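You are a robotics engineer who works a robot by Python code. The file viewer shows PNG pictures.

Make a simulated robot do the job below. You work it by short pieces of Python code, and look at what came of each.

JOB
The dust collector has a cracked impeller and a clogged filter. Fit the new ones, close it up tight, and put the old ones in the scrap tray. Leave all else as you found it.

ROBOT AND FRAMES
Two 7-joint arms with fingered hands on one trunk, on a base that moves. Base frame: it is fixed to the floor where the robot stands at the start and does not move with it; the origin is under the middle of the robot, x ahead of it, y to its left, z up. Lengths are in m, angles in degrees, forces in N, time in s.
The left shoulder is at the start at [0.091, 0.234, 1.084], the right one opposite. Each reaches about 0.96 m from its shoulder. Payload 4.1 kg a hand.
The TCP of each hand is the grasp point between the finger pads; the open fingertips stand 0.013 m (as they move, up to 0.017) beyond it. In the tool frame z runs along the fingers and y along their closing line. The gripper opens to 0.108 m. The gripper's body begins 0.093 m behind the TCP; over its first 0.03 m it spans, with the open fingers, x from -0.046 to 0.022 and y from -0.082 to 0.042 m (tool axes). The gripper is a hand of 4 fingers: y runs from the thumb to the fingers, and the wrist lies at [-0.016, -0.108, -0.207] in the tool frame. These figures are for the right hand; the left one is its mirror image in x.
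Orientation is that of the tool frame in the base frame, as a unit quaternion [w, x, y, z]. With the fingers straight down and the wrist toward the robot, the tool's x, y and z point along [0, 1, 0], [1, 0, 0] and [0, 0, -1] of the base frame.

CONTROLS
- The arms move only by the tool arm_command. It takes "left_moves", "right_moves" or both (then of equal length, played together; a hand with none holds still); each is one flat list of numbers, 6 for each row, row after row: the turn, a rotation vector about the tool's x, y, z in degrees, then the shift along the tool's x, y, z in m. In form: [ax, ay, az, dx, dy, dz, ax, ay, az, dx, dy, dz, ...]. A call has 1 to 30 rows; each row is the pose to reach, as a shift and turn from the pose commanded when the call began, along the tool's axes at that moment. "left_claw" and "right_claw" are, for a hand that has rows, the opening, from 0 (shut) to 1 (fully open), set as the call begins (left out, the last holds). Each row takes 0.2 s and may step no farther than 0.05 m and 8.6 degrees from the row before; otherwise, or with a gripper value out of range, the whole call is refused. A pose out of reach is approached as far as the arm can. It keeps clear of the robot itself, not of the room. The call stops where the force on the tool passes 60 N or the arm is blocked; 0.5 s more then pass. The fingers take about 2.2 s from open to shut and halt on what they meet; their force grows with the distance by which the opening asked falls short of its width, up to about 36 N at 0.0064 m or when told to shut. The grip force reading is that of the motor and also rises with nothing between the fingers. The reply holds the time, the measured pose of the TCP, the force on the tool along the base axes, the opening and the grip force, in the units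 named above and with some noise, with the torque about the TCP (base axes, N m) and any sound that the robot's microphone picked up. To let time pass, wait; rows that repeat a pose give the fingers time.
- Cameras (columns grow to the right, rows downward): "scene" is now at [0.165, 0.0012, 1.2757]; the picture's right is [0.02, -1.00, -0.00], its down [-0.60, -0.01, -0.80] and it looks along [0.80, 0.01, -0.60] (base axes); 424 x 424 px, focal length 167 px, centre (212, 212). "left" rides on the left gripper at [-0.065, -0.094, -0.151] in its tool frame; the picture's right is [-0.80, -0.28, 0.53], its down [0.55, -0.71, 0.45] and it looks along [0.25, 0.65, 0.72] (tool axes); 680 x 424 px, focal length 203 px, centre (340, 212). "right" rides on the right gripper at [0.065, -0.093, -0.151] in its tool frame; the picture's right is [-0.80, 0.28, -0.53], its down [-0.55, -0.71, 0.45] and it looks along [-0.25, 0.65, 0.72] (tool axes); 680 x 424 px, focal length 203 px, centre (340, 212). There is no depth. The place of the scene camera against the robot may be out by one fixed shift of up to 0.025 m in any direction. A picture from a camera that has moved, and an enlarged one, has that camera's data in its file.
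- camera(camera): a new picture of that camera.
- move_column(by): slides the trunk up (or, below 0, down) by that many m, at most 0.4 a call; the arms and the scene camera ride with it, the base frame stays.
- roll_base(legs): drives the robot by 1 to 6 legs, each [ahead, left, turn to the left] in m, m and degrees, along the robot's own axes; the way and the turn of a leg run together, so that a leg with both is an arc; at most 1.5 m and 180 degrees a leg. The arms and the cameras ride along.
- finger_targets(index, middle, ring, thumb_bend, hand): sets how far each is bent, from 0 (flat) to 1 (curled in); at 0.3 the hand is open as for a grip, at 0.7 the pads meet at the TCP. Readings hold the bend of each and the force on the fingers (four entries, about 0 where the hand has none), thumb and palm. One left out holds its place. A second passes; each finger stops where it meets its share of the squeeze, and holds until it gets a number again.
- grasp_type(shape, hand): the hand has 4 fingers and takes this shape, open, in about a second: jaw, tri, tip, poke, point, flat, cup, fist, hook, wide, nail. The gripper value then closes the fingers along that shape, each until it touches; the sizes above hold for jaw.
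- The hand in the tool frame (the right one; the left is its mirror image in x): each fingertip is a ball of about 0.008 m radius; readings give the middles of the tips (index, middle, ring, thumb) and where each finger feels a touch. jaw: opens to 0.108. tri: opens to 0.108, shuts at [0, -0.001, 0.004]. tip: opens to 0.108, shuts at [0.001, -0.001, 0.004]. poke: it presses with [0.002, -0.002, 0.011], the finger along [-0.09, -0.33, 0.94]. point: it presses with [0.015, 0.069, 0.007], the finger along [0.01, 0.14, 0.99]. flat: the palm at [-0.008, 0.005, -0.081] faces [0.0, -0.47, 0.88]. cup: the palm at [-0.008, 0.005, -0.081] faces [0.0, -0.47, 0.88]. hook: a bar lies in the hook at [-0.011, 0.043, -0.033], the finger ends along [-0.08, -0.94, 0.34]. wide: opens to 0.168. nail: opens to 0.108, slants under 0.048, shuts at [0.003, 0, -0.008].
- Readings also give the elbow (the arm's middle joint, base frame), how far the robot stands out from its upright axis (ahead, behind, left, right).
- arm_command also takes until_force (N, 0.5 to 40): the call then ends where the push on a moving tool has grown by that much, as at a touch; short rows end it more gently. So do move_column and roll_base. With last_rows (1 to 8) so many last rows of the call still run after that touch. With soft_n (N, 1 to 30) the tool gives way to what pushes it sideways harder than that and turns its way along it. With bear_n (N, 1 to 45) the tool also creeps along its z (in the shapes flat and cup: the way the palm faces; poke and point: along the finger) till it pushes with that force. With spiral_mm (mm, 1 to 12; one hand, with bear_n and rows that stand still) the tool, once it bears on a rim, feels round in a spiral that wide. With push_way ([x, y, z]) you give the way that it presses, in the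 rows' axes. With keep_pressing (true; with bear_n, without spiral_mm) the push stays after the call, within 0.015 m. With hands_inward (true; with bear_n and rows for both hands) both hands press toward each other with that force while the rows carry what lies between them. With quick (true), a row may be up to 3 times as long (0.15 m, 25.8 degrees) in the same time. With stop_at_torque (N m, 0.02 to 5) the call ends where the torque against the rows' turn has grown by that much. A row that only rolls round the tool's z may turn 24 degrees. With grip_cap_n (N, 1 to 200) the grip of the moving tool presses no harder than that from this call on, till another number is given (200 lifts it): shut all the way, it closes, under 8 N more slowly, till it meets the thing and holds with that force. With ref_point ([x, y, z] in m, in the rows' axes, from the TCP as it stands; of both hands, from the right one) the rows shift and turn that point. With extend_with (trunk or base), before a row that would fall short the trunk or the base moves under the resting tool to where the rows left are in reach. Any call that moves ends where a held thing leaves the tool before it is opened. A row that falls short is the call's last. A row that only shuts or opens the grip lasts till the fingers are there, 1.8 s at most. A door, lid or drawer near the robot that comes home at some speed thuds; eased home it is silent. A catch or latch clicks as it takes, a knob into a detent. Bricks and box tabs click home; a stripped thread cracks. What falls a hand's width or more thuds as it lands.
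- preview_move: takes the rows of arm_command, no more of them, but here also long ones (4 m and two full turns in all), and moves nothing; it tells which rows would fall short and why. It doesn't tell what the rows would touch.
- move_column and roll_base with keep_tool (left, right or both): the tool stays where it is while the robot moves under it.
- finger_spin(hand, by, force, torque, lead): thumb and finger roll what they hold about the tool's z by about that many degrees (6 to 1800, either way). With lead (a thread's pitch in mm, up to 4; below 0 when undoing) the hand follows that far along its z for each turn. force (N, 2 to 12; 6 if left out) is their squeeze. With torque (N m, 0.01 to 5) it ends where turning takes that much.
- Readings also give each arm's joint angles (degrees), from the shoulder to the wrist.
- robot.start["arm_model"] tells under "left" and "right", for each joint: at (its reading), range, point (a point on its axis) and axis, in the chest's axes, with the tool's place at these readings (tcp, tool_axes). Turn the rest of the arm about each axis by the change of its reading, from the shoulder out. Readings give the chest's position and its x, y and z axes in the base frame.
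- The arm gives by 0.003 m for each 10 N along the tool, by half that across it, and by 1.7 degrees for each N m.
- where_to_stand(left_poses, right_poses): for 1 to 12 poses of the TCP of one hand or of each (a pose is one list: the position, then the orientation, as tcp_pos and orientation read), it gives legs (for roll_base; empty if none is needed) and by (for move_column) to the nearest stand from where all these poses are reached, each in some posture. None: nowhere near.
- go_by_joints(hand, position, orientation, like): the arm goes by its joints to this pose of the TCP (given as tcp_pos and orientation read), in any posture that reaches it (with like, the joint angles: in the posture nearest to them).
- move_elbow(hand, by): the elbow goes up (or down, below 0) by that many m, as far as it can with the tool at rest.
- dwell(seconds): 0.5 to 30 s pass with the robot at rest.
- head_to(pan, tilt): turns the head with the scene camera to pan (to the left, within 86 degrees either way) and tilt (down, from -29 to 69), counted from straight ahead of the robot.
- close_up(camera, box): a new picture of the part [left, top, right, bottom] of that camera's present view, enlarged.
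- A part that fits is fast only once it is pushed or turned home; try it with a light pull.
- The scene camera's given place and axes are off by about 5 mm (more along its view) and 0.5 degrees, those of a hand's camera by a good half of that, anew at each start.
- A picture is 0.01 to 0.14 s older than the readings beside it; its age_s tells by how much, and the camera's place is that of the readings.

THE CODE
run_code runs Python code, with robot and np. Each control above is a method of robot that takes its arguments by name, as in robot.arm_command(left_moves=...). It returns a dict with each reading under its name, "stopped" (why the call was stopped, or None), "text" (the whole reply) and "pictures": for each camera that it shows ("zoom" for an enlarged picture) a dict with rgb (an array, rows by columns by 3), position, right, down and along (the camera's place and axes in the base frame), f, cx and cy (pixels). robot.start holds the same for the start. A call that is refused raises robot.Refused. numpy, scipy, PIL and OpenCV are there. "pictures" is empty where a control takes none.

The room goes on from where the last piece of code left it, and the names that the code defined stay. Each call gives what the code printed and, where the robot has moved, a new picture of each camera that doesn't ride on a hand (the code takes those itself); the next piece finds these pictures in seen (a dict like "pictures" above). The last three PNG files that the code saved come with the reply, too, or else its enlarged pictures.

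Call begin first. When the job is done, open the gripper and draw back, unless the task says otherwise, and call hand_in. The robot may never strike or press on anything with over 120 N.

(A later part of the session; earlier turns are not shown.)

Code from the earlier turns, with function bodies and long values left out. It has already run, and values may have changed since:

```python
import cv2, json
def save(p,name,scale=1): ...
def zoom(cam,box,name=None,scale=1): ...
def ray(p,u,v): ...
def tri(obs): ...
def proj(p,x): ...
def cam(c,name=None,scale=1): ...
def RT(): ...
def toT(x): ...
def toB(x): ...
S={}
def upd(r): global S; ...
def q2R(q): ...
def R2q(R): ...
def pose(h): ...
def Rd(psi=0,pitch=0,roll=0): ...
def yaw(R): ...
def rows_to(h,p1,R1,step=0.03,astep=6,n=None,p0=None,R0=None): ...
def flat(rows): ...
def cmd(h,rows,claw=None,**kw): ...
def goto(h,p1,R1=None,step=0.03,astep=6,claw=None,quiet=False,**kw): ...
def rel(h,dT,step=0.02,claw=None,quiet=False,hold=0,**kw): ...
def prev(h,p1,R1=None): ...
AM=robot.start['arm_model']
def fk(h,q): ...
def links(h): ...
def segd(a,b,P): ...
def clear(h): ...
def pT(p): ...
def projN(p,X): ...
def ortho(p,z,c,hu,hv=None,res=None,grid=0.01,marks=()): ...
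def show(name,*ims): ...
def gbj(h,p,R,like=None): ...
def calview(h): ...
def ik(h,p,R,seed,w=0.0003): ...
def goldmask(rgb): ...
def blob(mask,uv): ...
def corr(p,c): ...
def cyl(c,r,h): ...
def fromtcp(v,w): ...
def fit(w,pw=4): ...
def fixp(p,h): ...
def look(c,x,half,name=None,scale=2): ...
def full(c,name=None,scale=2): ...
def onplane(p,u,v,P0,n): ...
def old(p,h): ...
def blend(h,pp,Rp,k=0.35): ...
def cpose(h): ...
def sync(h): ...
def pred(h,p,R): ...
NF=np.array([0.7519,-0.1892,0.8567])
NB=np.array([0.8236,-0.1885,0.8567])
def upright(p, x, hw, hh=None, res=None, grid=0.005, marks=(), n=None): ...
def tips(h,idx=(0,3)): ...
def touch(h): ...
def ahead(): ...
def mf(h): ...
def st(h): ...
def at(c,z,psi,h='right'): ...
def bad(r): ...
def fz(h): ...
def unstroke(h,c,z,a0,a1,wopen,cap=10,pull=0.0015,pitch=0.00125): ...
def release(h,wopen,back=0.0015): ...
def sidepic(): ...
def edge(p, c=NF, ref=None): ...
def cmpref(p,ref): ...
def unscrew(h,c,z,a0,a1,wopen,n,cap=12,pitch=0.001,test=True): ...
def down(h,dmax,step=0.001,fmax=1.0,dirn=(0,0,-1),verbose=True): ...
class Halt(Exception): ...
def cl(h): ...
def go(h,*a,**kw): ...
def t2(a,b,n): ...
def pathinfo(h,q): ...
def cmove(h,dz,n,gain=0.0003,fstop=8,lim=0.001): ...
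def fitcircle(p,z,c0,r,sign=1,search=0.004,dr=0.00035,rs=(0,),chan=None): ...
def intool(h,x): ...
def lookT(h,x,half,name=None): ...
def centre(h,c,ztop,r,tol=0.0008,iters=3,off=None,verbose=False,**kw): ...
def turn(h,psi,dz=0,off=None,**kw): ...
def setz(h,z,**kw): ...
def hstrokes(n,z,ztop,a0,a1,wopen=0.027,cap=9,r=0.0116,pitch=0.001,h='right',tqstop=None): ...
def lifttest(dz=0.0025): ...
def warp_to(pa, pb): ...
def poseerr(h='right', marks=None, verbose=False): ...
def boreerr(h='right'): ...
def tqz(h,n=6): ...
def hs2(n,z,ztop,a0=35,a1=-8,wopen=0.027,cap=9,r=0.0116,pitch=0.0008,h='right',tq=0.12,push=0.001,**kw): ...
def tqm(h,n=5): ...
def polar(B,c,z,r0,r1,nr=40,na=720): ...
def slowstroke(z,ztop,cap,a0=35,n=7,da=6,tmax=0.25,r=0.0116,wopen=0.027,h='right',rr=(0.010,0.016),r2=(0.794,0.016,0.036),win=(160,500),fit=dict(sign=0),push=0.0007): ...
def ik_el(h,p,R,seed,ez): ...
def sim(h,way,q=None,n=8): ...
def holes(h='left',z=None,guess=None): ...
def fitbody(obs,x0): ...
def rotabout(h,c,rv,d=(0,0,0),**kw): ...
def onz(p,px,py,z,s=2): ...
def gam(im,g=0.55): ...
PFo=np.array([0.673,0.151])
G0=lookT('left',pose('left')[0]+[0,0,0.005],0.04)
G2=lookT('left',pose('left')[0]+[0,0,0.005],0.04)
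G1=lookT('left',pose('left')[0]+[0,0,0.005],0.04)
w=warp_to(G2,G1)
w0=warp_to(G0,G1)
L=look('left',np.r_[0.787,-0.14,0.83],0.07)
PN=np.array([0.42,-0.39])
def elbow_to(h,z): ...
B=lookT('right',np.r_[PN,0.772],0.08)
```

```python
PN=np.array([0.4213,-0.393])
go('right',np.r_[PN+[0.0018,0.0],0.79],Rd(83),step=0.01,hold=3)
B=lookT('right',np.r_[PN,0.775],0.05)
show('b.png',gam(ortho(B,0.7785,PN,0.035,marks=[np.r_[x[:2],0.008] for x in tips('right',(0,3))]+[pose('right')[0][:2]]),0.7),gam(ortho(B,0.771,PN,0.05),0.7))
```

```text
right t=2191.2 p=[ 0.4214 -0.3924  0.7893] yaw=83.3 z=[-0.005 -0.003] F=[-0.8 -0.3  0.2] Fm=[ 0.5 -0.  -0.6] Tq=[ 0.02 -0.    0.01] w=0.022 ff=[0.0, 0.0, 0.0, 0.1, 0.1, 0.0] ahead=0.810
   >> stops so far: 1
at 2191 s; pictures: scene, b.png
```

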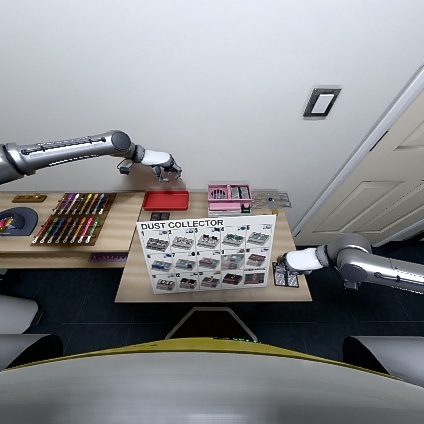

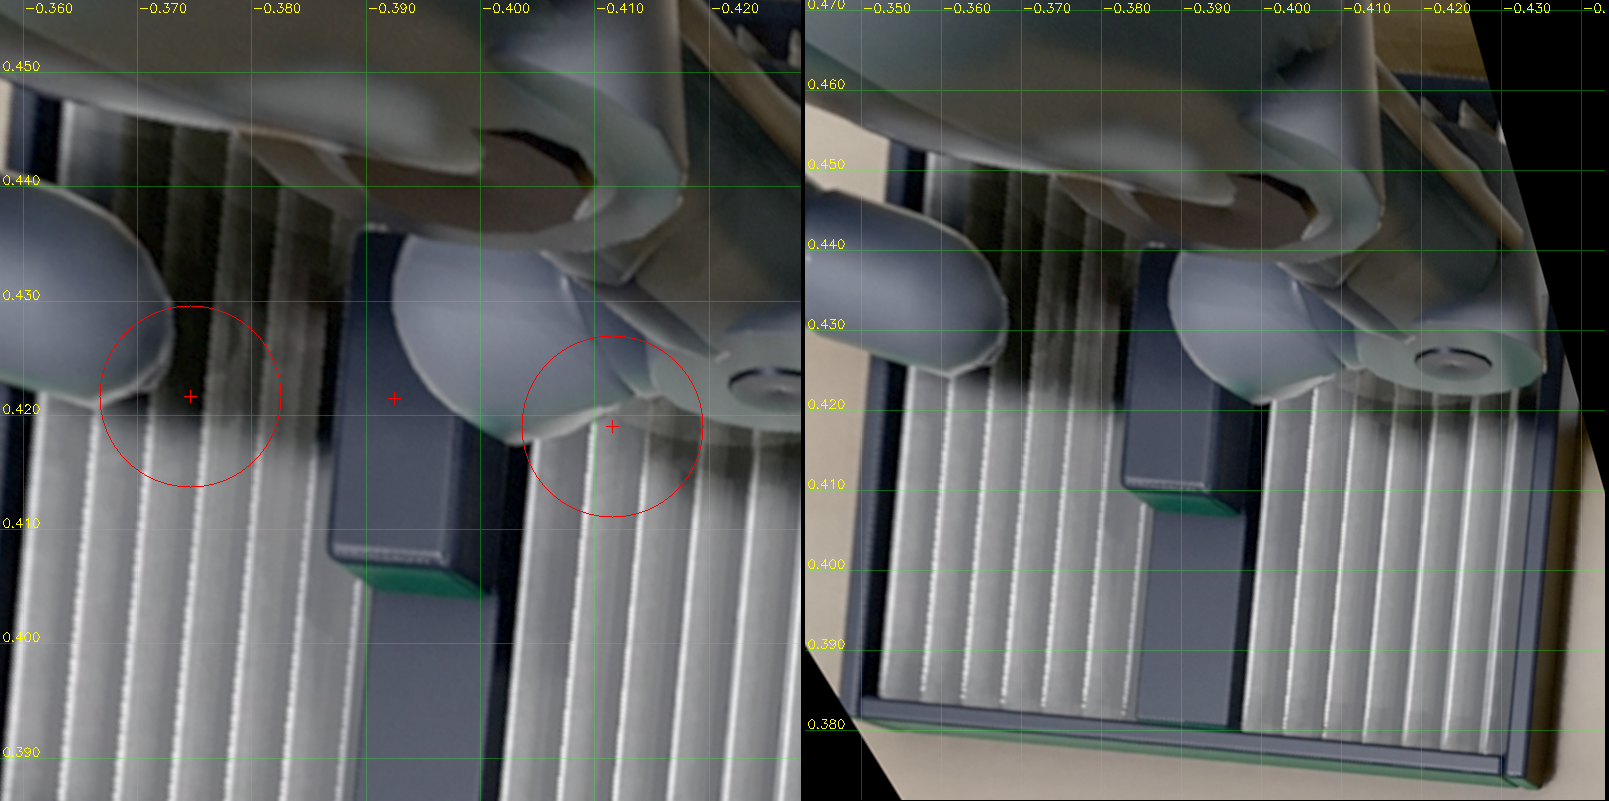

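```python
go('right',d=[0.0015,-0.0005,-0.014],step=0.005,hold=1,k=0,quiet=True)
hit=down('right',0.010,step=0.001,fmax=1.5)
go('right',claw=0,hold=5,grip_cap_n=6,bear_n=3,k=0); print(S['right_fingertips'])
G0=lookT('right',pose('right')[0]+[0,0,0.005],0.05); PG0=pose('right')
go('right',d=[0,0,0.012],step=0.004,hold=3,k=0)
ims=[]
for i in range(2):
    G1=lookT('right',pose('right')[0]+[0,0,0.005],0.05); w=warp_to(G0,G1); ims.append(gam(np.dstack([G0['rgb'][...,0],w[...,0],w[...,0]]),0.7))
    if i<1: upd(robot.dwell(seconds=15)); st('right')
show('b.png',G1['rgb'],ortho(G0,0.771,PN,0.05,res=0.0002)); show('c.png',ims[0],ims[1])
```

```text
down [(0.7737, -0.2), (0.7746, 0.1), (0.7732, -0.1), (0.7718, 0.5), (0.7704, -0.6), (0.7701, 1.9)] cmd [ 0.424  -0.3933  0.7698] hit True
right t=2197.2 p=[ 0.4245 -0.3934  0.7701] yaw=83.3 z=[-0.004 -0.001] F=[0.4 0.4 2.3] Fm=[-0.1  0.1  2. ] Tq=[0.04 0.02 0.01] w=0.0216 ff=[2.8, 0.0, 0.0, 0.1, 0.0, 0.0] ahead=0.810
    touch [[0.0052, 0.0149, 0.0017], None, None, None]
   >> stops so far: 1
right t=2199.5 p=[ 0.424  -0.3926  0.7697] yaw=83.3 z=[-0.008 -0.   ] F=[1.5 0.6 2.7] Fm=[0.7 0.1 1.9] Tq=[-0.01 -0.01 -0.02] w=0.0112 ff=[7.3, 0.1, 0.0, 0.0, 5.0, 0.1] ahead=0.810
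    touch [[0.0043, 0.007, -0.0059], None, None, [0.0008, -0.0048, -0.0094]]
   >> stops so far: 1
[[0.003, 0.012, -0.0093], [-0.0094, -0.0031, -0.0632], [-0.0267, -0.0048, -0.0716], [0.0025, -0.0121, -0.009]]
right t=2200.9 p=[ 0.4253 -0.3927  0.7806] yaw=83.3 z=[-0.007 -0.003] F=[-0.1 -0.5  0.1] Fm=[ 0.4 -0.2 -0.1] Tq=[ 0.02 -0.   -0.01] w=0.011 ff=[4.6, 0.0, 0.0, 0.1, 4.5, 0.0] ahead=0.810
    touch [[0.0029, 0.0073, -0.0076], None, None, [0.0031, -0.0055, -0.0098]]
   >> stops so far: 1
right t=2215.9 p=[ 0.4253 -0.3927  0.7805] yaw=83.3 z=[-0.007 -0.003] F=[ 0.3 -0.3 -0.2] Fm=[-0.  -0.1 -0.2] Tq=[ 0.04 -0.    0.03] w=0.0105 ff=[4.8, 0.1, 0.0, 0.1, 4.7, 0.0] ahead=0.810
    touch [[0.0029, 0.0065, -0.0078], None, None, [0.0025, -0.0052, -0.0094]]
   >> stops so far: 1
at 2216 s; pictures: scene, b.png, c.png
```

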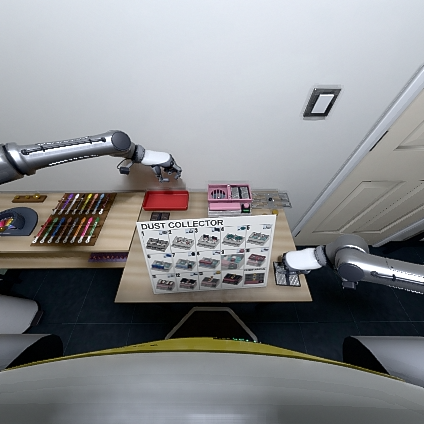

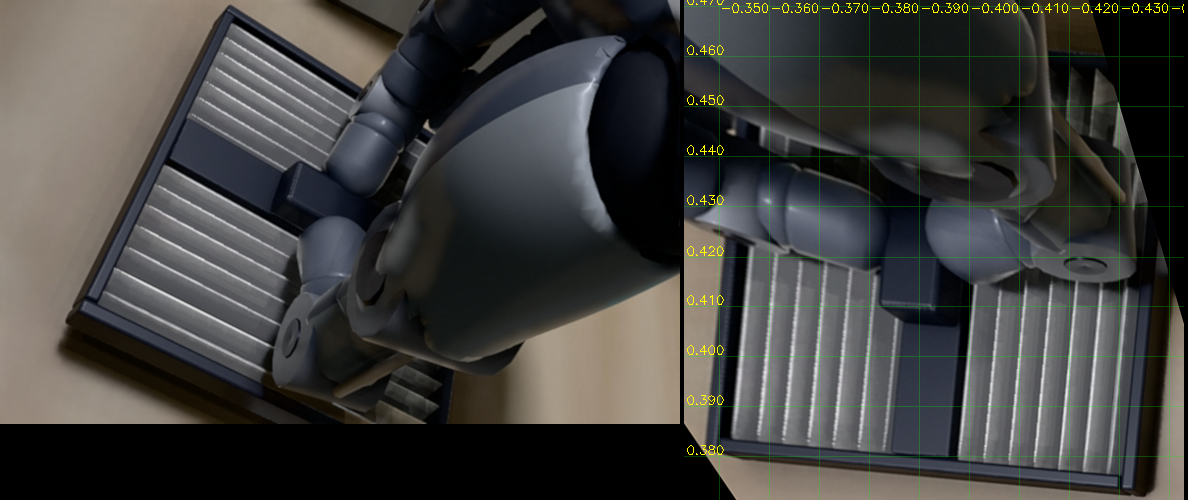

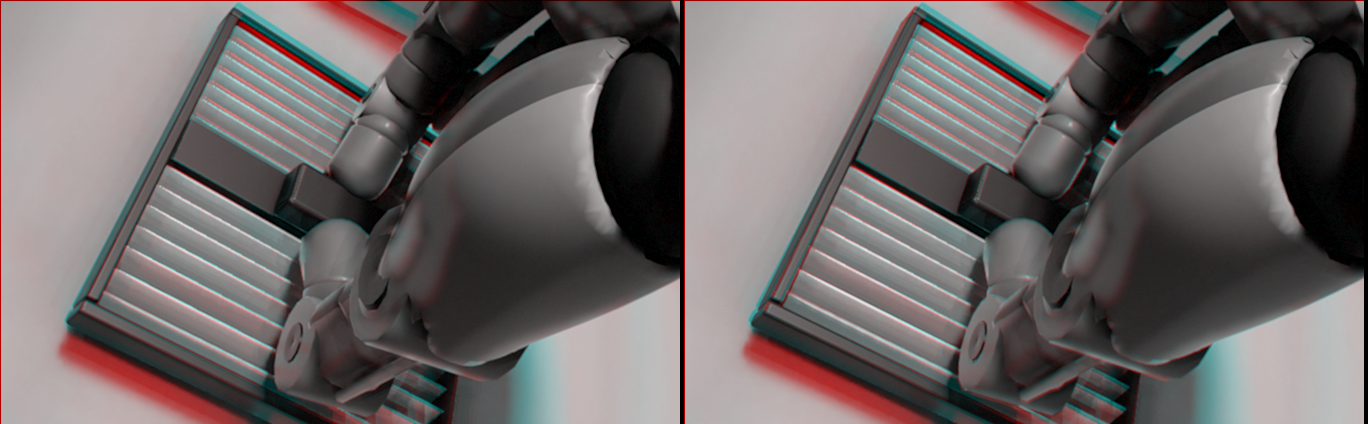

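```python
def carry(h,pts,step=0.009,wmin=0.006):
    for p in pts:
        r=go(h,np.array(p[:3]),Rd(p[3]),step=step,astep=2,hold=0,quiet=True)
        t=touch(h); print(pose(h)[0],S[h+'_grip_width'],S[h+'_finger forces'],t and (t[0],t[3]),'board %.2f'%cl(h),'ahead %.3f'%ahead())
        if bad(r) or S[h+'_grip_width']<wmin: st(h); return False
    return True
ok=carry('right',[(0.47,-0.40,0.786,84),(0.56,-0.395,0.795,86),(0.63,-0.37,0.83,88),(0.70,-0.30,0.876,89),(0.745,-0.22,0.878,89),(0.789,-0.138,0.876,89)])
go('right',hold=3); clear('right')
G1=lookT('right',pose('right')[0]+[0,0,0.005],0.05); w=warp_to(G0,G1)
Ll=look('left',np.r_[0.787,-0.138,0.85],0.07); Rr=lookT('right',np.r_[0.775,-0.14,0.855],0.075)
show('c.png',gam(np.dstack([G0['rgb'][...,0],w[...,0],w[...,0]]),0.7))
Ll['g']=gam(Ll['rgb'],0.7); Rr['g']=gam(Rr['rgb'],0.7)
show('a.png',cv2.resize(Ll['g'],None,fx=2,fy=2,interpolation=cv2.INTER_CUBIC)); show('b.png',cv2.resize(Rr['g'],None,fx=2,fy=2,interpolation=cv2.INTER_CUBIC))
```

```text
[ 0.4708 -0.4013  0.7856] 0.0105 [4.8, 0.0, 0.0, 0.1, 4.7, 0.0] ([0.0029, 0.0069, -0.0087], [0.0019, -0.0049, -0.0089]) board 0.21 ahead 0.810
[ 0.5617 -0.3952  0.7957] 0.0093 [4.4, 0.0, 0.1, 0.0, 4.5, 0.0] ([0.0032, 0.0075, -0.0079], [0.0014, -0.005, -0.0085]) board 0.21 ahead 0.810
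[ 0.6301 -0.3698  0.83  ] 0.0094 [4.6, 0.1, 0.0, 0.1, 4.5, 0.0] ([0.0039, 0.0066, -0.0083], [0.0014, -0.0052, -0.0091]) board 0.21 ahead 0.810
[ 0.7    -0.299   0.8756] 0.0098 [4.8, 0.1, 0.0, 0.0, 4.7, 0.0] ([0.0026, 0.0072, -0.0086], [0.002, -0.0055, -0.0093]) board 0.21 ahead 0.810
[ 0.7432 -0.2218  0.8791] 0.0102 [4.7, 0.0, 0.1, 0.0, 4.7, 0.1] ([0.003, 0.0067, -0.0081], [0.0021, -0.0053, -0.0092]) board 0.18 ahead 0.810
[ 0.7887 -0.1388  0.8762] 0.0105 [4.6, 0.0, 0.0, 0.0, 4.6, 0.1] ([0.0032, 0.0078, -0.008], [0.0017, -0.0055, -0.0094]) board 0.15 ahead 0.856
right t=2233.5 p=[ 0.7886 -0.1391  0.8762] yaw=88.9 z=[ 0.004 -0.003] F=[ 0.5  0.2 -0.4] Fm=[ 0.4 -0.2 -0.2] Tq=[0.01 0.02 0.01] w=0.0101 ff=[4.7, 0.1, 0.0, 0.0, 4.8, 0.0] ahead=0.856
    touch [[0.003, 0.0065, -0.0077], None, None, [0.0009, -0.0062, -0.0095]]
   >> stops so far: 1
right q [60.3, 30.8, -60.1, 75.1, 91.7, -59.7, -45.5] elb [ 0.52 -0.45  1.14] wr [ 0.8  -0.25  1.09] board d: upper 0.19 fore 0.15 hand 0.27
at 2234 s; pictures: scene, c.png, a.png, b.png
```

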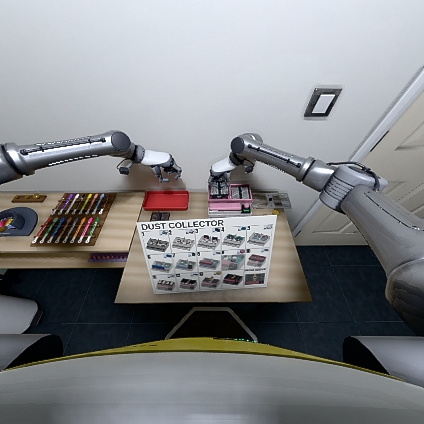

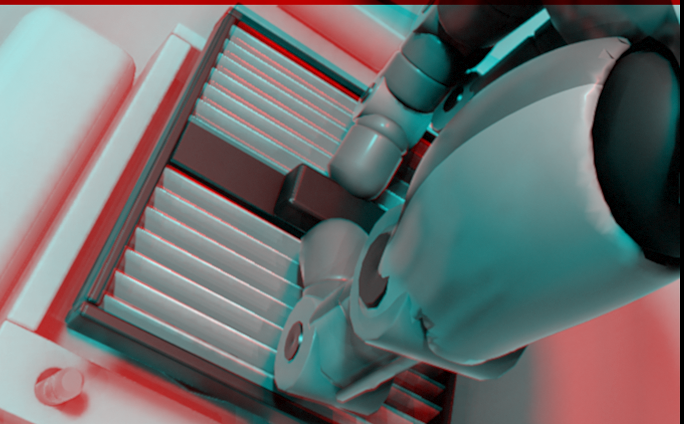

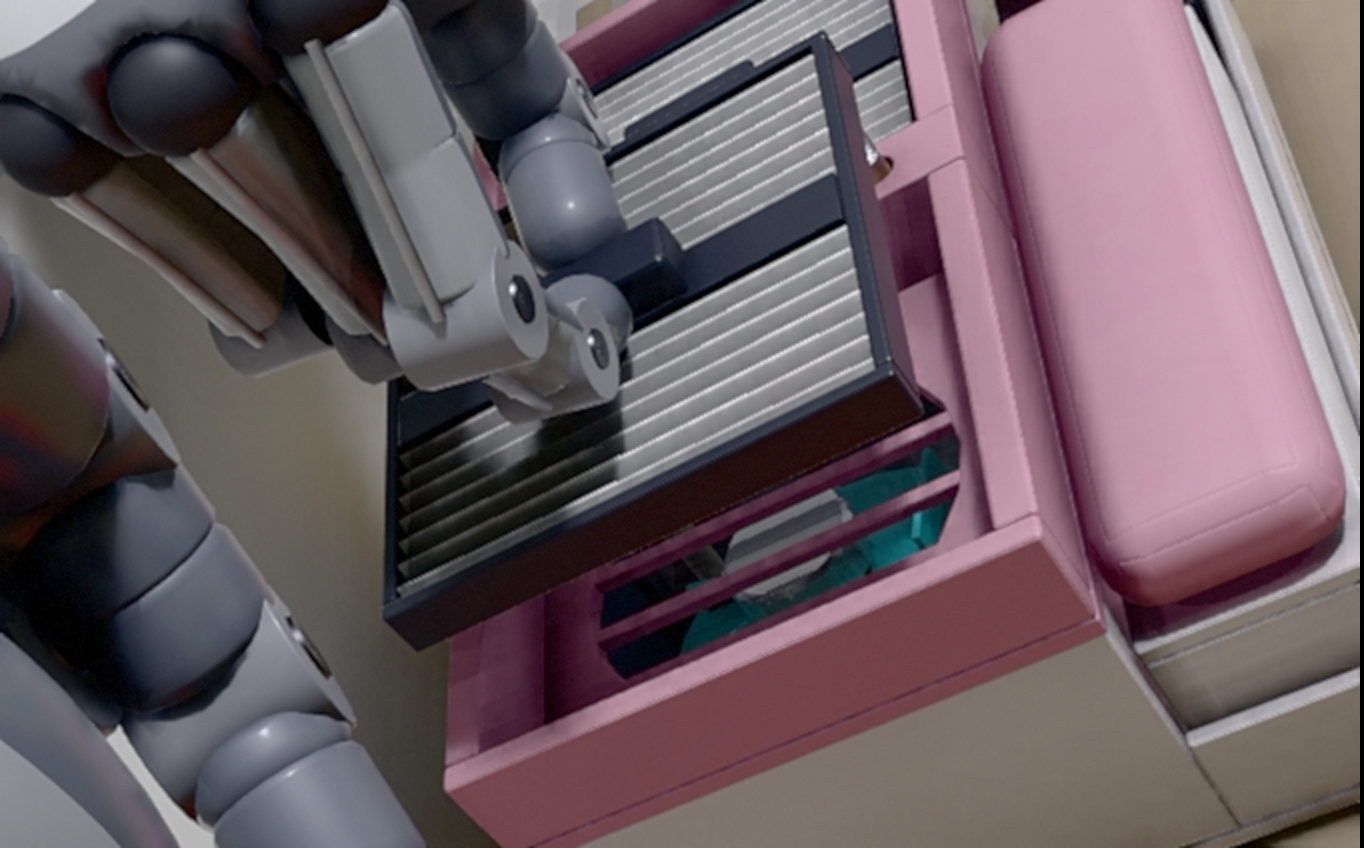

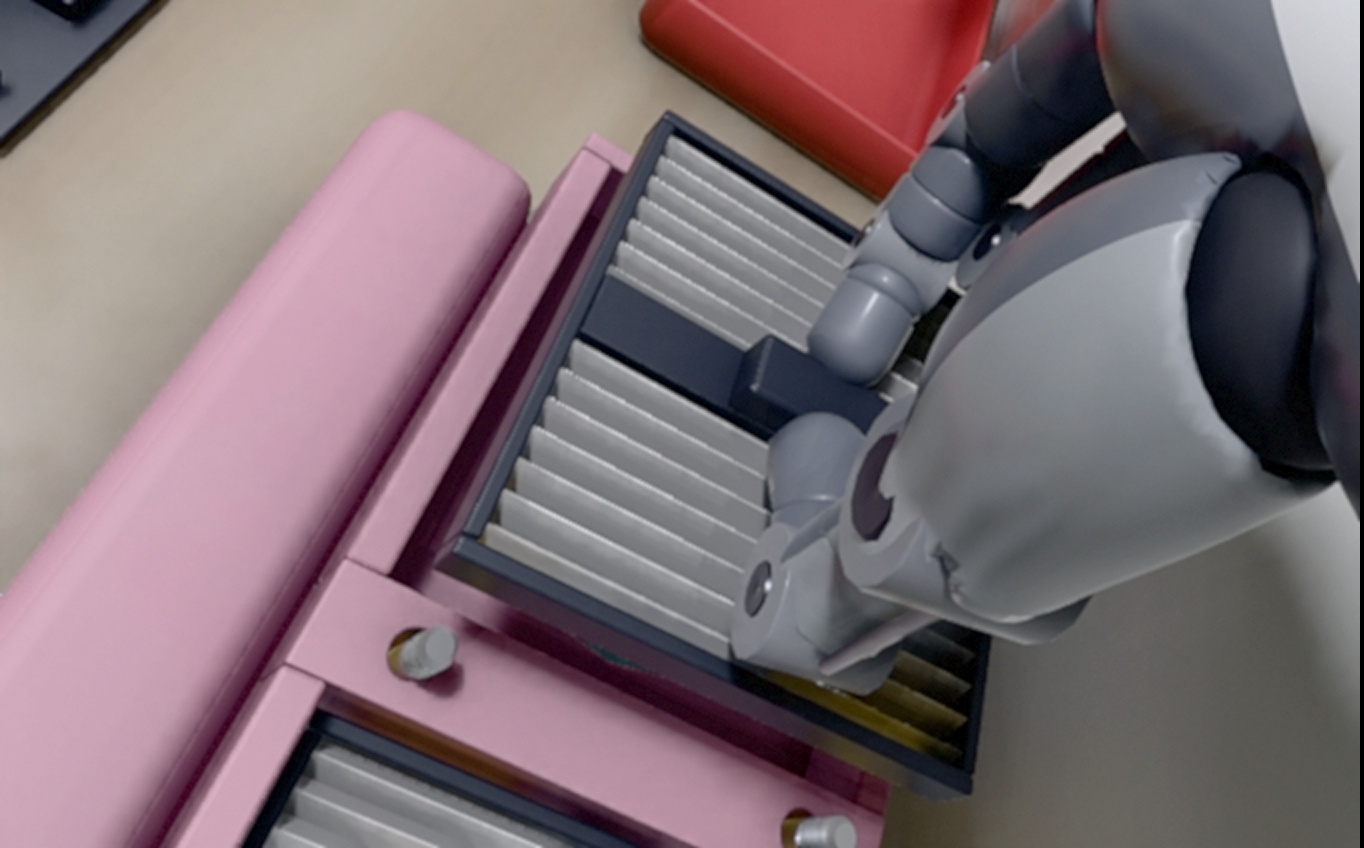

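```python
fa,fb=0.0433,0.0428
def H2(l): return [(p,X,(u/2,v/2)) for p,X,(u,v) in l]
obsL=H2([(Ll,(-fa,-fb,0),(823,31)),(Ll,(-fa,fb,0),(894,369)),(Ll,(fa,fb,0),(382,614)),(Ll,(-fa,fb,-0.011),(924,413)),(Ll,(fa,fb,-0.011),(418,651))])
obsR=H2([(Rr,(-fa,fb,0),(668,109)),(Rr,(-fa,-fb,0),(452,550)),(Rr,(fa,-fb,0),(972,795)),(Rr,(-fa,-fb,-0.011),(437,567)),(Rr,(fa,-fb,-0.011),(935,801))])
for nm,o in (('both',obsL+obsR),('L',obsL),('R',obsR)):
    x,res_=fitbody(o,[0.787,-0.138,0.876,0,0,0]); print(nm,x[:3],np.degrees(x[3:]).round(2),res_)
print('L pocket',[onz(Ll,*p,0.8415)[:2] for p in ((927,176),(993,529),(479,753))],'outer',[onz(Ll,*p,0.8415)[:2] for p in ((1042,535),(444,789))])
print('R pocket',[onz(Rr,*p,0.8415)[:2] for p in ((612,163),(387,577),(858,774))],'outer',onz(Rr,593,133,0.8415)[:2])
print('R studs',fitcircle(Rr,0.8545,NF,0.002,sign=1,search=0.003),fitcircle(Rr,0.8545,NB,0.002,sign=1,search=0.003))
```

```text
both [ 0.7868 -0.1386  0.8727] [-2.27 -1.07  1.47] [ 0.  -0.4 -0.9 -0.1  0.  -1.2 -0.3  0.6  0.6 -0.8 -0.1  1.9  1.2 -0.2
 -0.2 -1.3  0.1  0.3 -1.1 -1.1]
L [ 0.7859 -0.1354  0.8744] [-1.78 -1.23  2.24] [-0.1 -0.  -0.3 -0.3 -0.3 -0.4  0.3  0.5  0.4  0.2]
R [ 0.7858 -0.14    0.8762] [-1.22 -1.5   1.26] [ 0.4  0.2  0.2 -0.1  0.5 -0.2 -0.8  0.3 -0.4 -0.2]
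L pocket [array([ 0.7425, -0.1777]), array([ 0.7411, -0.089 ]), array([ 0.8311, -0.0879])] outer [array([ 0.7342, -0.0838]), array([ 0.8378, -0.0832])]
R pocket [array([ 0.7409, -0.0906]), array([ 0.7418, -0.1811]), array([ 0.8317, -0.176 ])] outer [ 0.7345 -0.0867]
R studs (array([ 0.7519, -0.1917,  0.8545]), 0.002, np.float32(3.5333164)) (array([ 0.8241, -0.1891,  0.8545]), 0.002, np.float32(3.722749))
at 2234 s; pictures: none, as the robot has not moved
```

```python
rotabout('right',[0.7865,-0.139,0.874],[1.6,1.2,-0.9],[0.0,0.0034,-0.018],step=0.006,hold=3,k=0)
Ll=look('left',np.r_[0.787,-0.138,0.845],0.07); Rr=lookT('right',np.r_[0.775,-0.14,0.85],0.075)
show('a.png',gam(ortho(Ll,0.8415,[0.787,-0.135],0.06),0.7),gam(ortho(Rr,0.8415,[0.787,-0.135],0.06),0.7))
```

```text
right t=2235.4 p=[ 0.7895 -0.1336  0.8575] yaw=88.2 z=[-0.023  0.023] F=[ 0.4  0.8 -0.3] Fm=[ 0.2 -0.2 -0.4] Tq=[ 0.02  0.   -0.02] w=0.0105 ff=[4.7, 0.0, 0.0, 0.0, 4.8, 0.1] ahead=0.860
    touch [[0.0027, 0.0072, -0.0078], None, None, [0.0015, -0.005, -0.0094]]
   >> stops so far: 1
at 2235 s; pictures: scene, a.png
```

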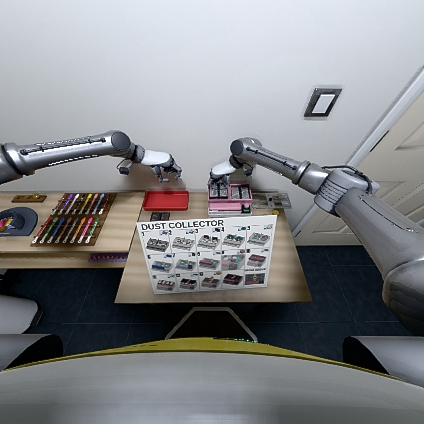

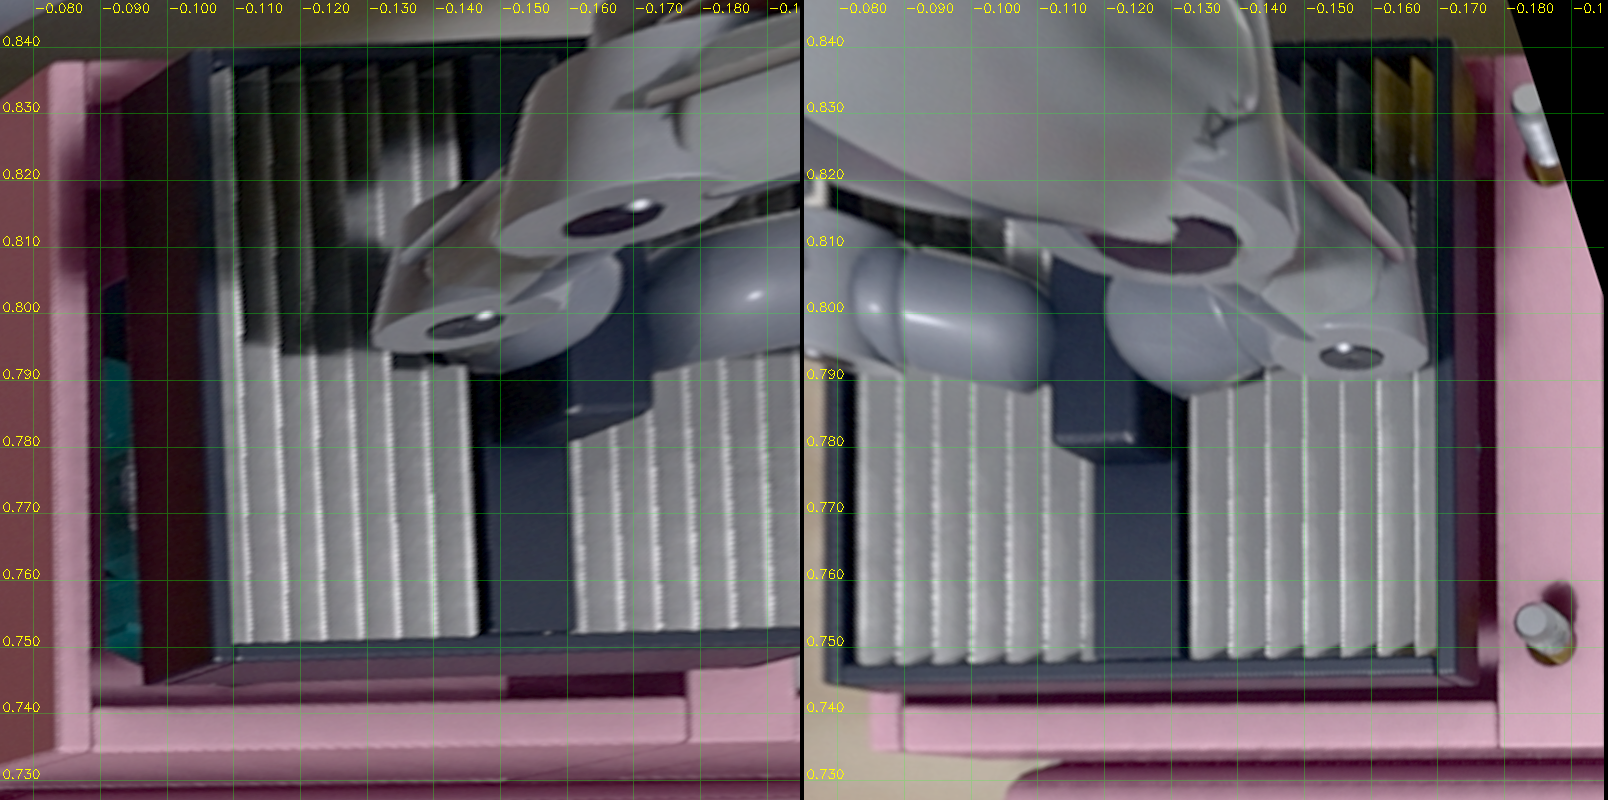

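```python
go('right',d=[0.0002,0.0005,0],hold=0,k=0,quiet=True)
hit=down('right',0.030,step=0.0015,fmax=0.9)
Ll=look('left',np.r_[0.787,-0.138,0.84],0.07); Rr=lookT('right',np.r_[0.775,-0.14,0.835],0.075)
show('a.png',gam(Ll['rgb'],0.7),gam(Rr['rgb'],0.7))
```

```text
down [(0.8431, -0.1), (0.8415, 0.1), (0.8387, -0.2), (0.8379, -0.3), (0.8359, 0.0), (0.8354, 0.4), (0.8354, 0.3), (0.8332, 1.5)] cmd [ 0.789  -0.1348  0.8326] hit True
right t=2256.1 p=[ 0.7894 -0.1346  0.8332] yaw=88.2 z=[-0.025  0.026] F=[ 2.5 -1.4  1.7] Fm=[ 1.  -1.4  1.3] Tq=[ 0.06  0.05 -0.01] w=0.0087 ff=[4.6, 0.1, 0.0, 0.0, 5.6, 0.0] ahead=0.859
    touch [[0.003, 0.006, -0.0073], None, None, [0.0023, -0.0054, -0.0088]]
   >> stops so far: 1
at 2256 s; pictures: scene, a.png
```

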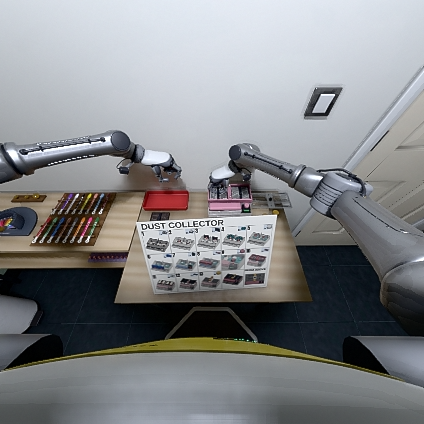

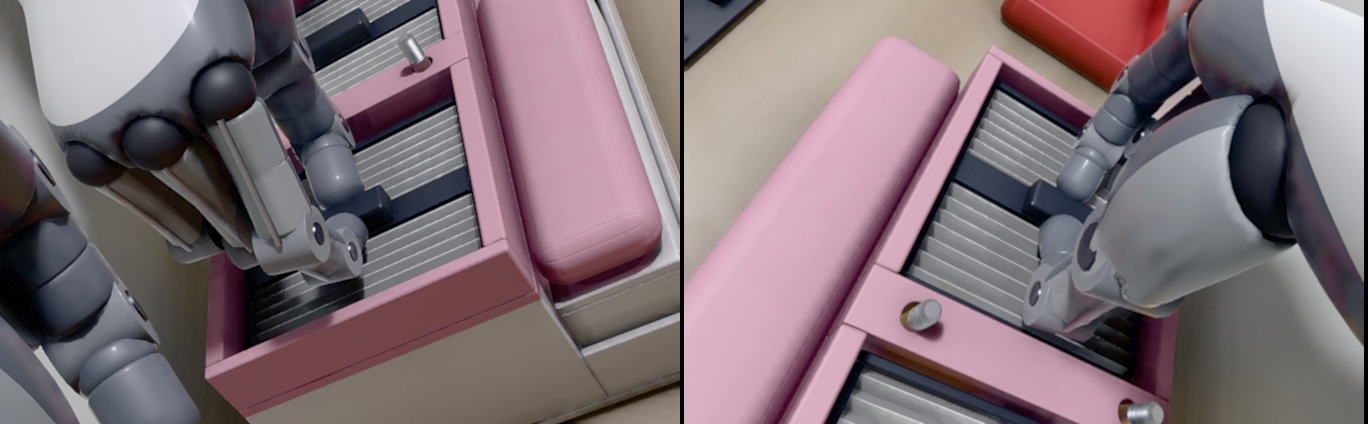

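```python
go('right',claw=0.02/0.108,hold=2,k=0)
go('right',d=[0,0,0.025],step=0.006,hold=0,k=0,quiet=True)
go('right',np.r_[0.78,-0.19,0.91],Rd(88),step=0.015,hold=3); clear('right')
Rr=lookT('right',np.r_[0.787,-0.19,0.835],0.11); Ll=look('left',np.r_[0.787,-0.18,0.835],0.08)
show('a.png',gam(ortho(Rr,0.8315,[0.787,-0.189],0.06,0.11,res=0.00018),0.7)); save(Ll,'b.png',2)
```

```text
right t=2258.0 p=[ 0.7896 -0.1346  0.8329] yaw=88.2 z=[-0.025  0.026] F=[-0.2  0.   1.3] Fm=[ 0.1 -0.   1.7] Tq=[-0.03  0.01  0.  ] w=0.0187 ff=[1.6, 0.0, 0.0, 0.1, 1.6, 0.1] ahead=0.859
    touch [[0.0065, 0.0141, -0.0006], None, None, [-0.002, -0.0471, -0.0112]]
   >> stops so far: 1
right t=2261.3 p=[ 0.7799 -0.1894  0.9099] yaw=88.2 z=[-0.006  0.003] F=[ 0.1 -0.1  0.5] Fm=[-0.3 -0.   0.2] Tq=[-0.01  0.01  0.  ] w=0.0201 ff=[0.1, 0.1, 0.0, 0.1, 0.0, 0.1] ahead=0.848
   >> stops so far: 1
right q [59.9, 39.1, -58.4, 82.6, 95.3, -61.7, -44.3] elb [ 0.51 -0.5   1.16] wr [ 0.79 -0.3   1.12] board d: upper 0.24 fore 0.19 hand 0.26
at 2261 s; pictures: scene, a.png, b.png
```

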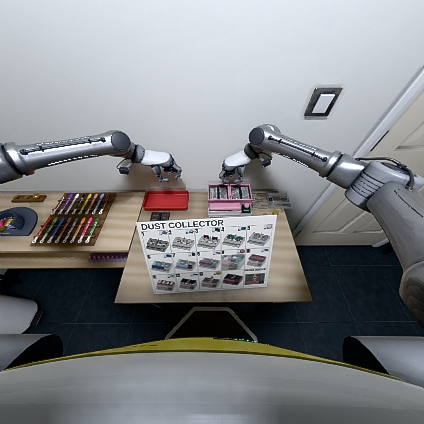

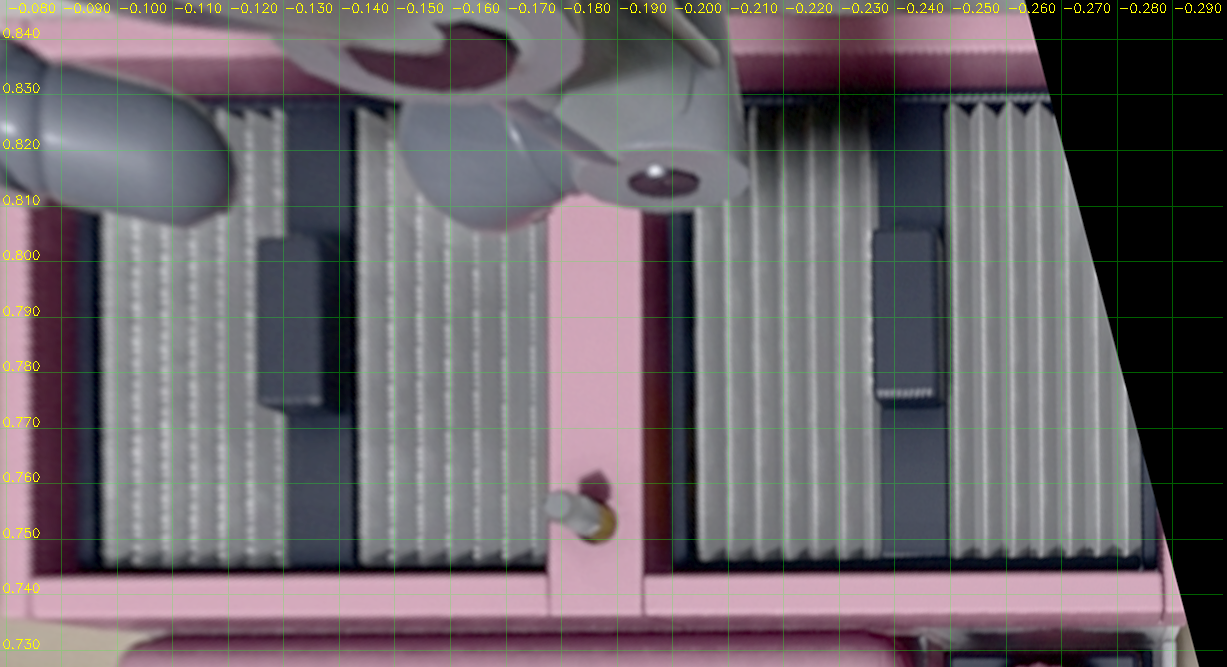

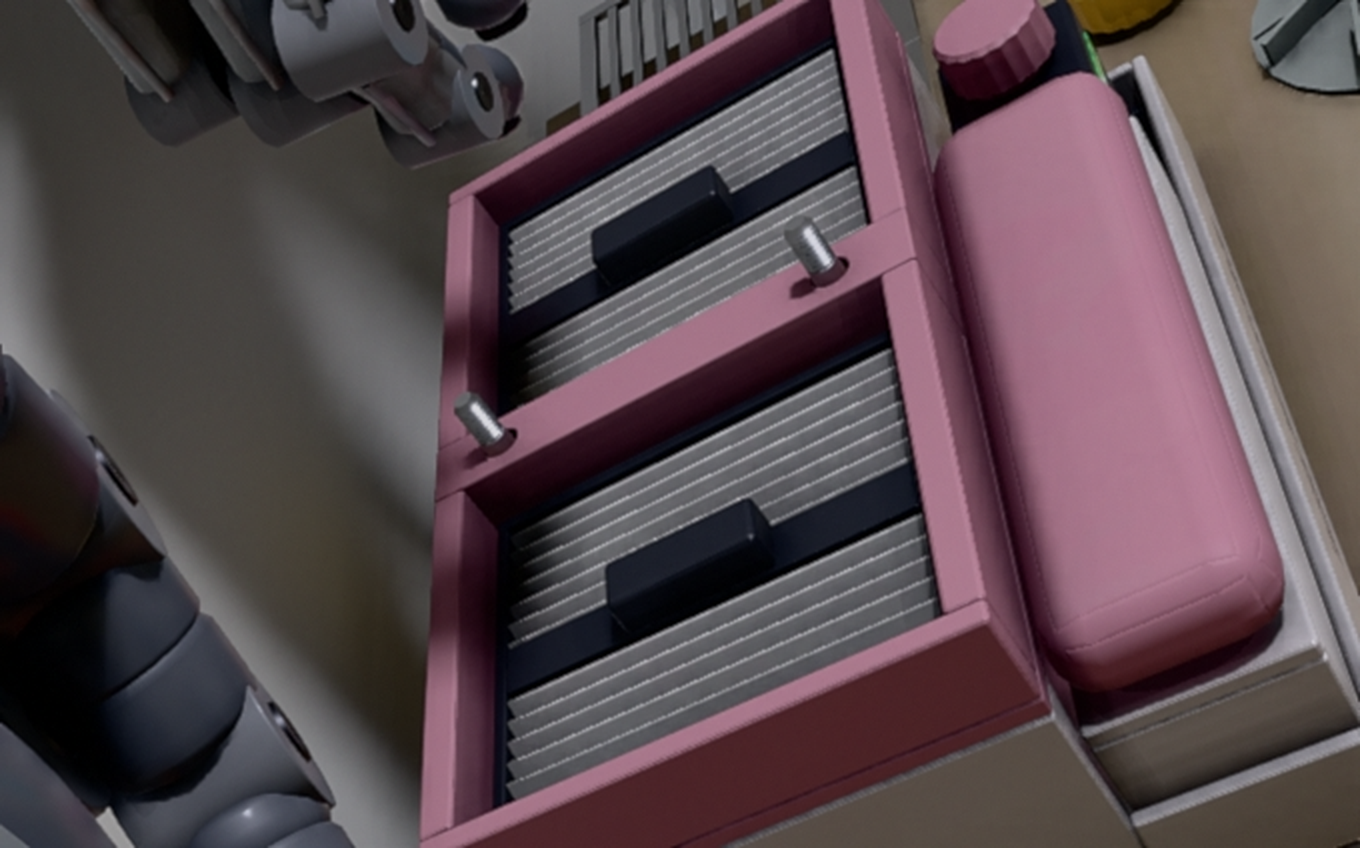

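```python
go('right',np.r_[0.73,-0.40,0.90],Rd(88),step=0.025,hold=0,quiet=True); elbow_to('right',1.13)
upd(robot.grasp_type(shape='tip',hand='right'))
go('right',np.r_[0.73,-0.40,0.90],Rd(0),astep=5,hold=1,claw=0.028/0.108,quiet=True); clear('right')
elbow_to('right',1.25)
OFF=np.array([0,-0.0005,0]); PG=np.array([0.800,-0.411])
go('right',*at(PG,0.83,0),step=0.02,hold=1,quiet=True)
go('right',*at(PG,0.80,0),step=0.01,hold=3); clear('right')
sim('right',[(0.80,-0.411,0.777,0),(0.80,-0.411,0.89,0),(0.788,-0.189,0.89,0),(0.788,-0.189,0.86,0)])
B=lookT('right',np.r_[PG,0.77],0.06)
show('b.png',B['rgb'],ortho(B,0.7625,PG,0.06,res=0.00018))
```

```text
right q [41.2, 54.2, -37.8, 88.1, 98.2, -74.3, -60.5] elb [ 0.41 -0.61  1.13] wr [ 0.74 -0.51  1.11] board d: upper 0.33 fore 0.28 hand 0.25
right q [23.6, 47.0, -33.3, 112.6, 26.0, -74.6, 47.8] elb [ 0.34 -0.59  1.04] wr [ 0.62 -0.42  1.11] board d: upper 0.33 fore 0.17 hand 0.17
right q [59.0, 69.8, -90.4, 113.6, 25.9, -49.5, 88.0] elb [ 0.41 -0.65  1.24] wr [ 0.62 -0.42  1.11] board d: upper 0.38 fore 0.17 hand 0.17
right t=2275.1 p=[ 0.7998 -0.409   0.8002] yaw=-0.0 z=[-0.003  0.   ] F=[ 0.8 -0.1 -0.1] Fm=[ 0.3  0.  -0.2] Tq=[-0.01  0.01 -0.02] w=0.0267 ff=[0.0, 0.0, 0.0, 0.1, 0.1, 0.0] ahead=0.851
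   >> stops so far: 1
right q [55.4, 56.7, -91.3, 89.1, 25.7, -37.9, 84.4] elb [ 0.44 -0.6   1.18] wr [ 0.69 -0.42  1.01] board d: upper 0.33 fore 0.20 hand 0.21
(0.8, -0.411, 0.777, 0) [ 53.  54. -91.  84.  24. -35.  85.] err 0.0000 elb [ 0.45 -0.59  1.16] board 0.20 jump 1
(0.8, -0.411, 0.89, 0) [ 63.  63. -92.  99.  35. -42.  81.] err 0.0000 elb [ 0.44 -0.61  1.24] board 0.20 jump 2
(0.788, -0.189, 0.89, 0) [ 68.  41. -91. 100.  32. -63.  93.] err 0.0000 elb [ 0.52 -0.49  1.19] board 0.14 jump 3
(0.788, -0.189, 0.86, 0) [ 66.  39. -92.  96.  29. -61.  94.] err 0.0000 elb [ 0.52 -0.49  1.18] board 0.12 jump 0
at 2275 s; pictures: scene, b.png
```

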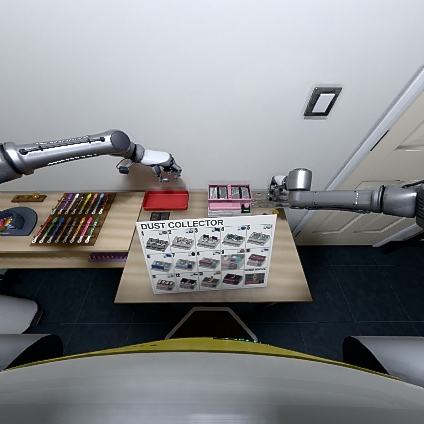

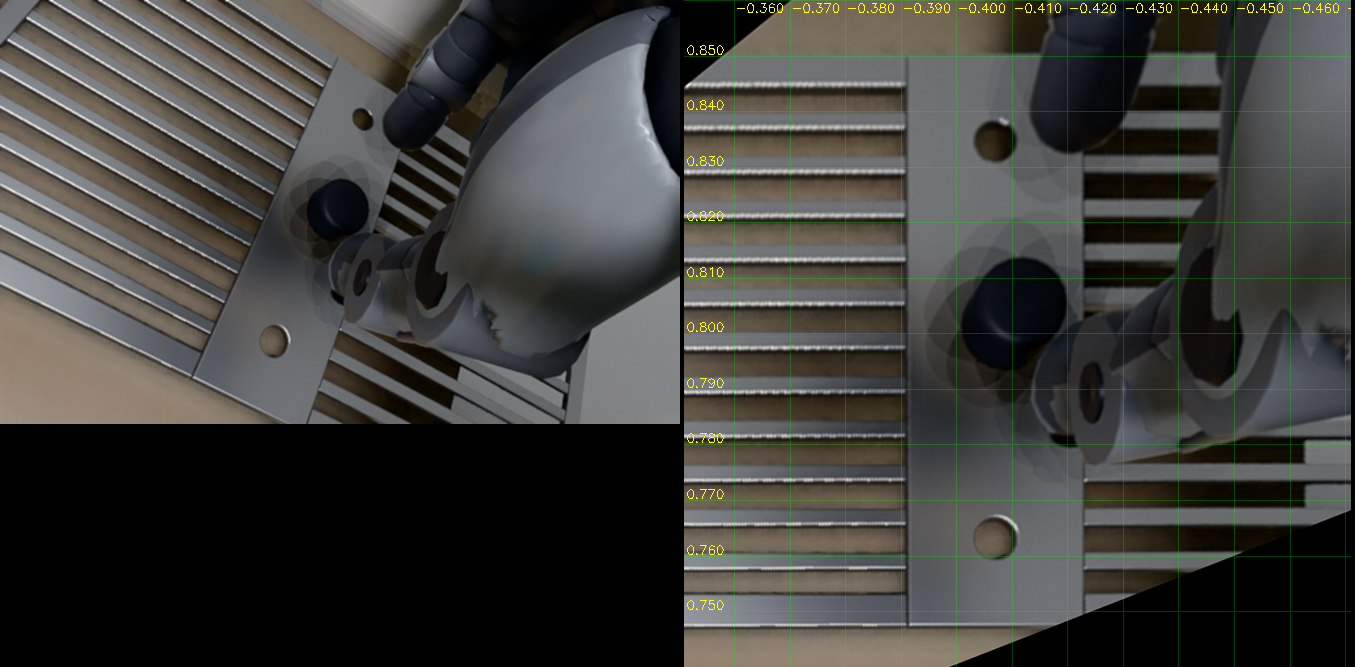

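```python
PG=np.array([0.799,-0.407])
go('right',*at(PG,0.786,0),step=0.01,hold=3,quiet=True)
e,cc,B=centre('right',None,0.775,0.008,sign=-1,verbose=True,tol=0.0006,search=0.003)
go('right',d=[0,0,-0.005],hold=1,k=0,quiet=True)
hit=down('right',0.008,step=0.001,fmax=1.0)
go('right',d=[0,0,0.0008],hold=2,k=0,quiet=True)
e,cc,B=centre('right',None,0.775,0.008,sign=-1,verbose=True,tol=0.0006,search=0.003,iters=2)
go('right',claw=0,hold=4,grip_cap_n=12,k=0)
G0=lookT('right',pose('right')[0]+[0,0,-0.012],0.08)
go('right',d=[0,0,0.015],step=0.004,hold=4,k=0)
G1=lookT('right',pose('right')[0]+[0,0,-0.012],0.08); w=warp_to(G0,G1)
show('b.png',G1['rgb'],np.dstack([G0['rgb'][...,0],w[...,0],w[...,0]]))
```

```text
centre [ 0.7996 -0.4065  0.775 ] err [ 0.1607 -1.5   ] sc 4.4
centre [ 0.7985 -0.4079  0.775 ] err [-0.      0.2679] sc 4.1
down [(0.7809, -0.1), (0.7795, 0.1), (0.7791, 0.3), (0.7775, -0.3), (0.7769, -0.3), (0.7766, 1.6)] cmd [ 0.7998 -0.4076  0.7754] hit True
right t=2283.3 p=[ 0.7999 -0.4076  0.7766] yaw=-0.0 z=[-0.002 -0.001] F=[-0.8  0.4  0.8] Fm=[-0.  -0.3  1.5] Tq=[ 0.   -0.03 -0.01] w=0.0275 ff=[1.8, 0.1, 0.0, 0.0, 0.0, 0.0] ahead=0.851
    touch [[0.0026, 0.0237, 0.0129], None, None, None]
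   >> stops so far: 1
centre [ 0.7988 -0.4072  0.775 ] err [-0.4821  0.375 ] sc 3.6
centre [ 0.7994 -0.4062  0.775 ] err [-0.5893  1.2857] sc 3.4
centre [ 0.7991 -0.4079  0.775 ] err [ 1.0179 -1.5   ] sc 3.9
right t=2288.1 p=[ 0.7986 -0.4065  0.7779] yaw=-0.0 z=[-0.002 -0.001] F=[-0.5 -0.2  0.9] Fm=[0.1 0.1 0.7] Tq=[-0.   -0.04 -0.04] w=0.01 ff=[11.9, 0.0, 0.1, 0.1, 11.4, 0.1] ahead=0.848
    touch [[0.0, 0.0075, 0.0054], None, None, [-0.0006, -0.0073, 0.003]]
   >> stops so far: 1
right t=2290.2 p=[ 0.7983 -0.4091  0.7915] yaw=-0.0 z=[-0.003  0.   ] F=[ 0.1 -0.4 -2.4] Fm=[ 0.   0.2 -0.9] Tq=[-0.03 -0.01  0.02] w=0.01 ff=[11.3, 0.0, 0.0, 0.0, 11.2, 0.0] ahead=0.847
    touch [[-0.0009, 0.007, 0.0055], None, None, [-0.0009, -0.0072, 0.0028]]
   >> stops so far: 1
at 2290 s; pictures: scene, b.png
```

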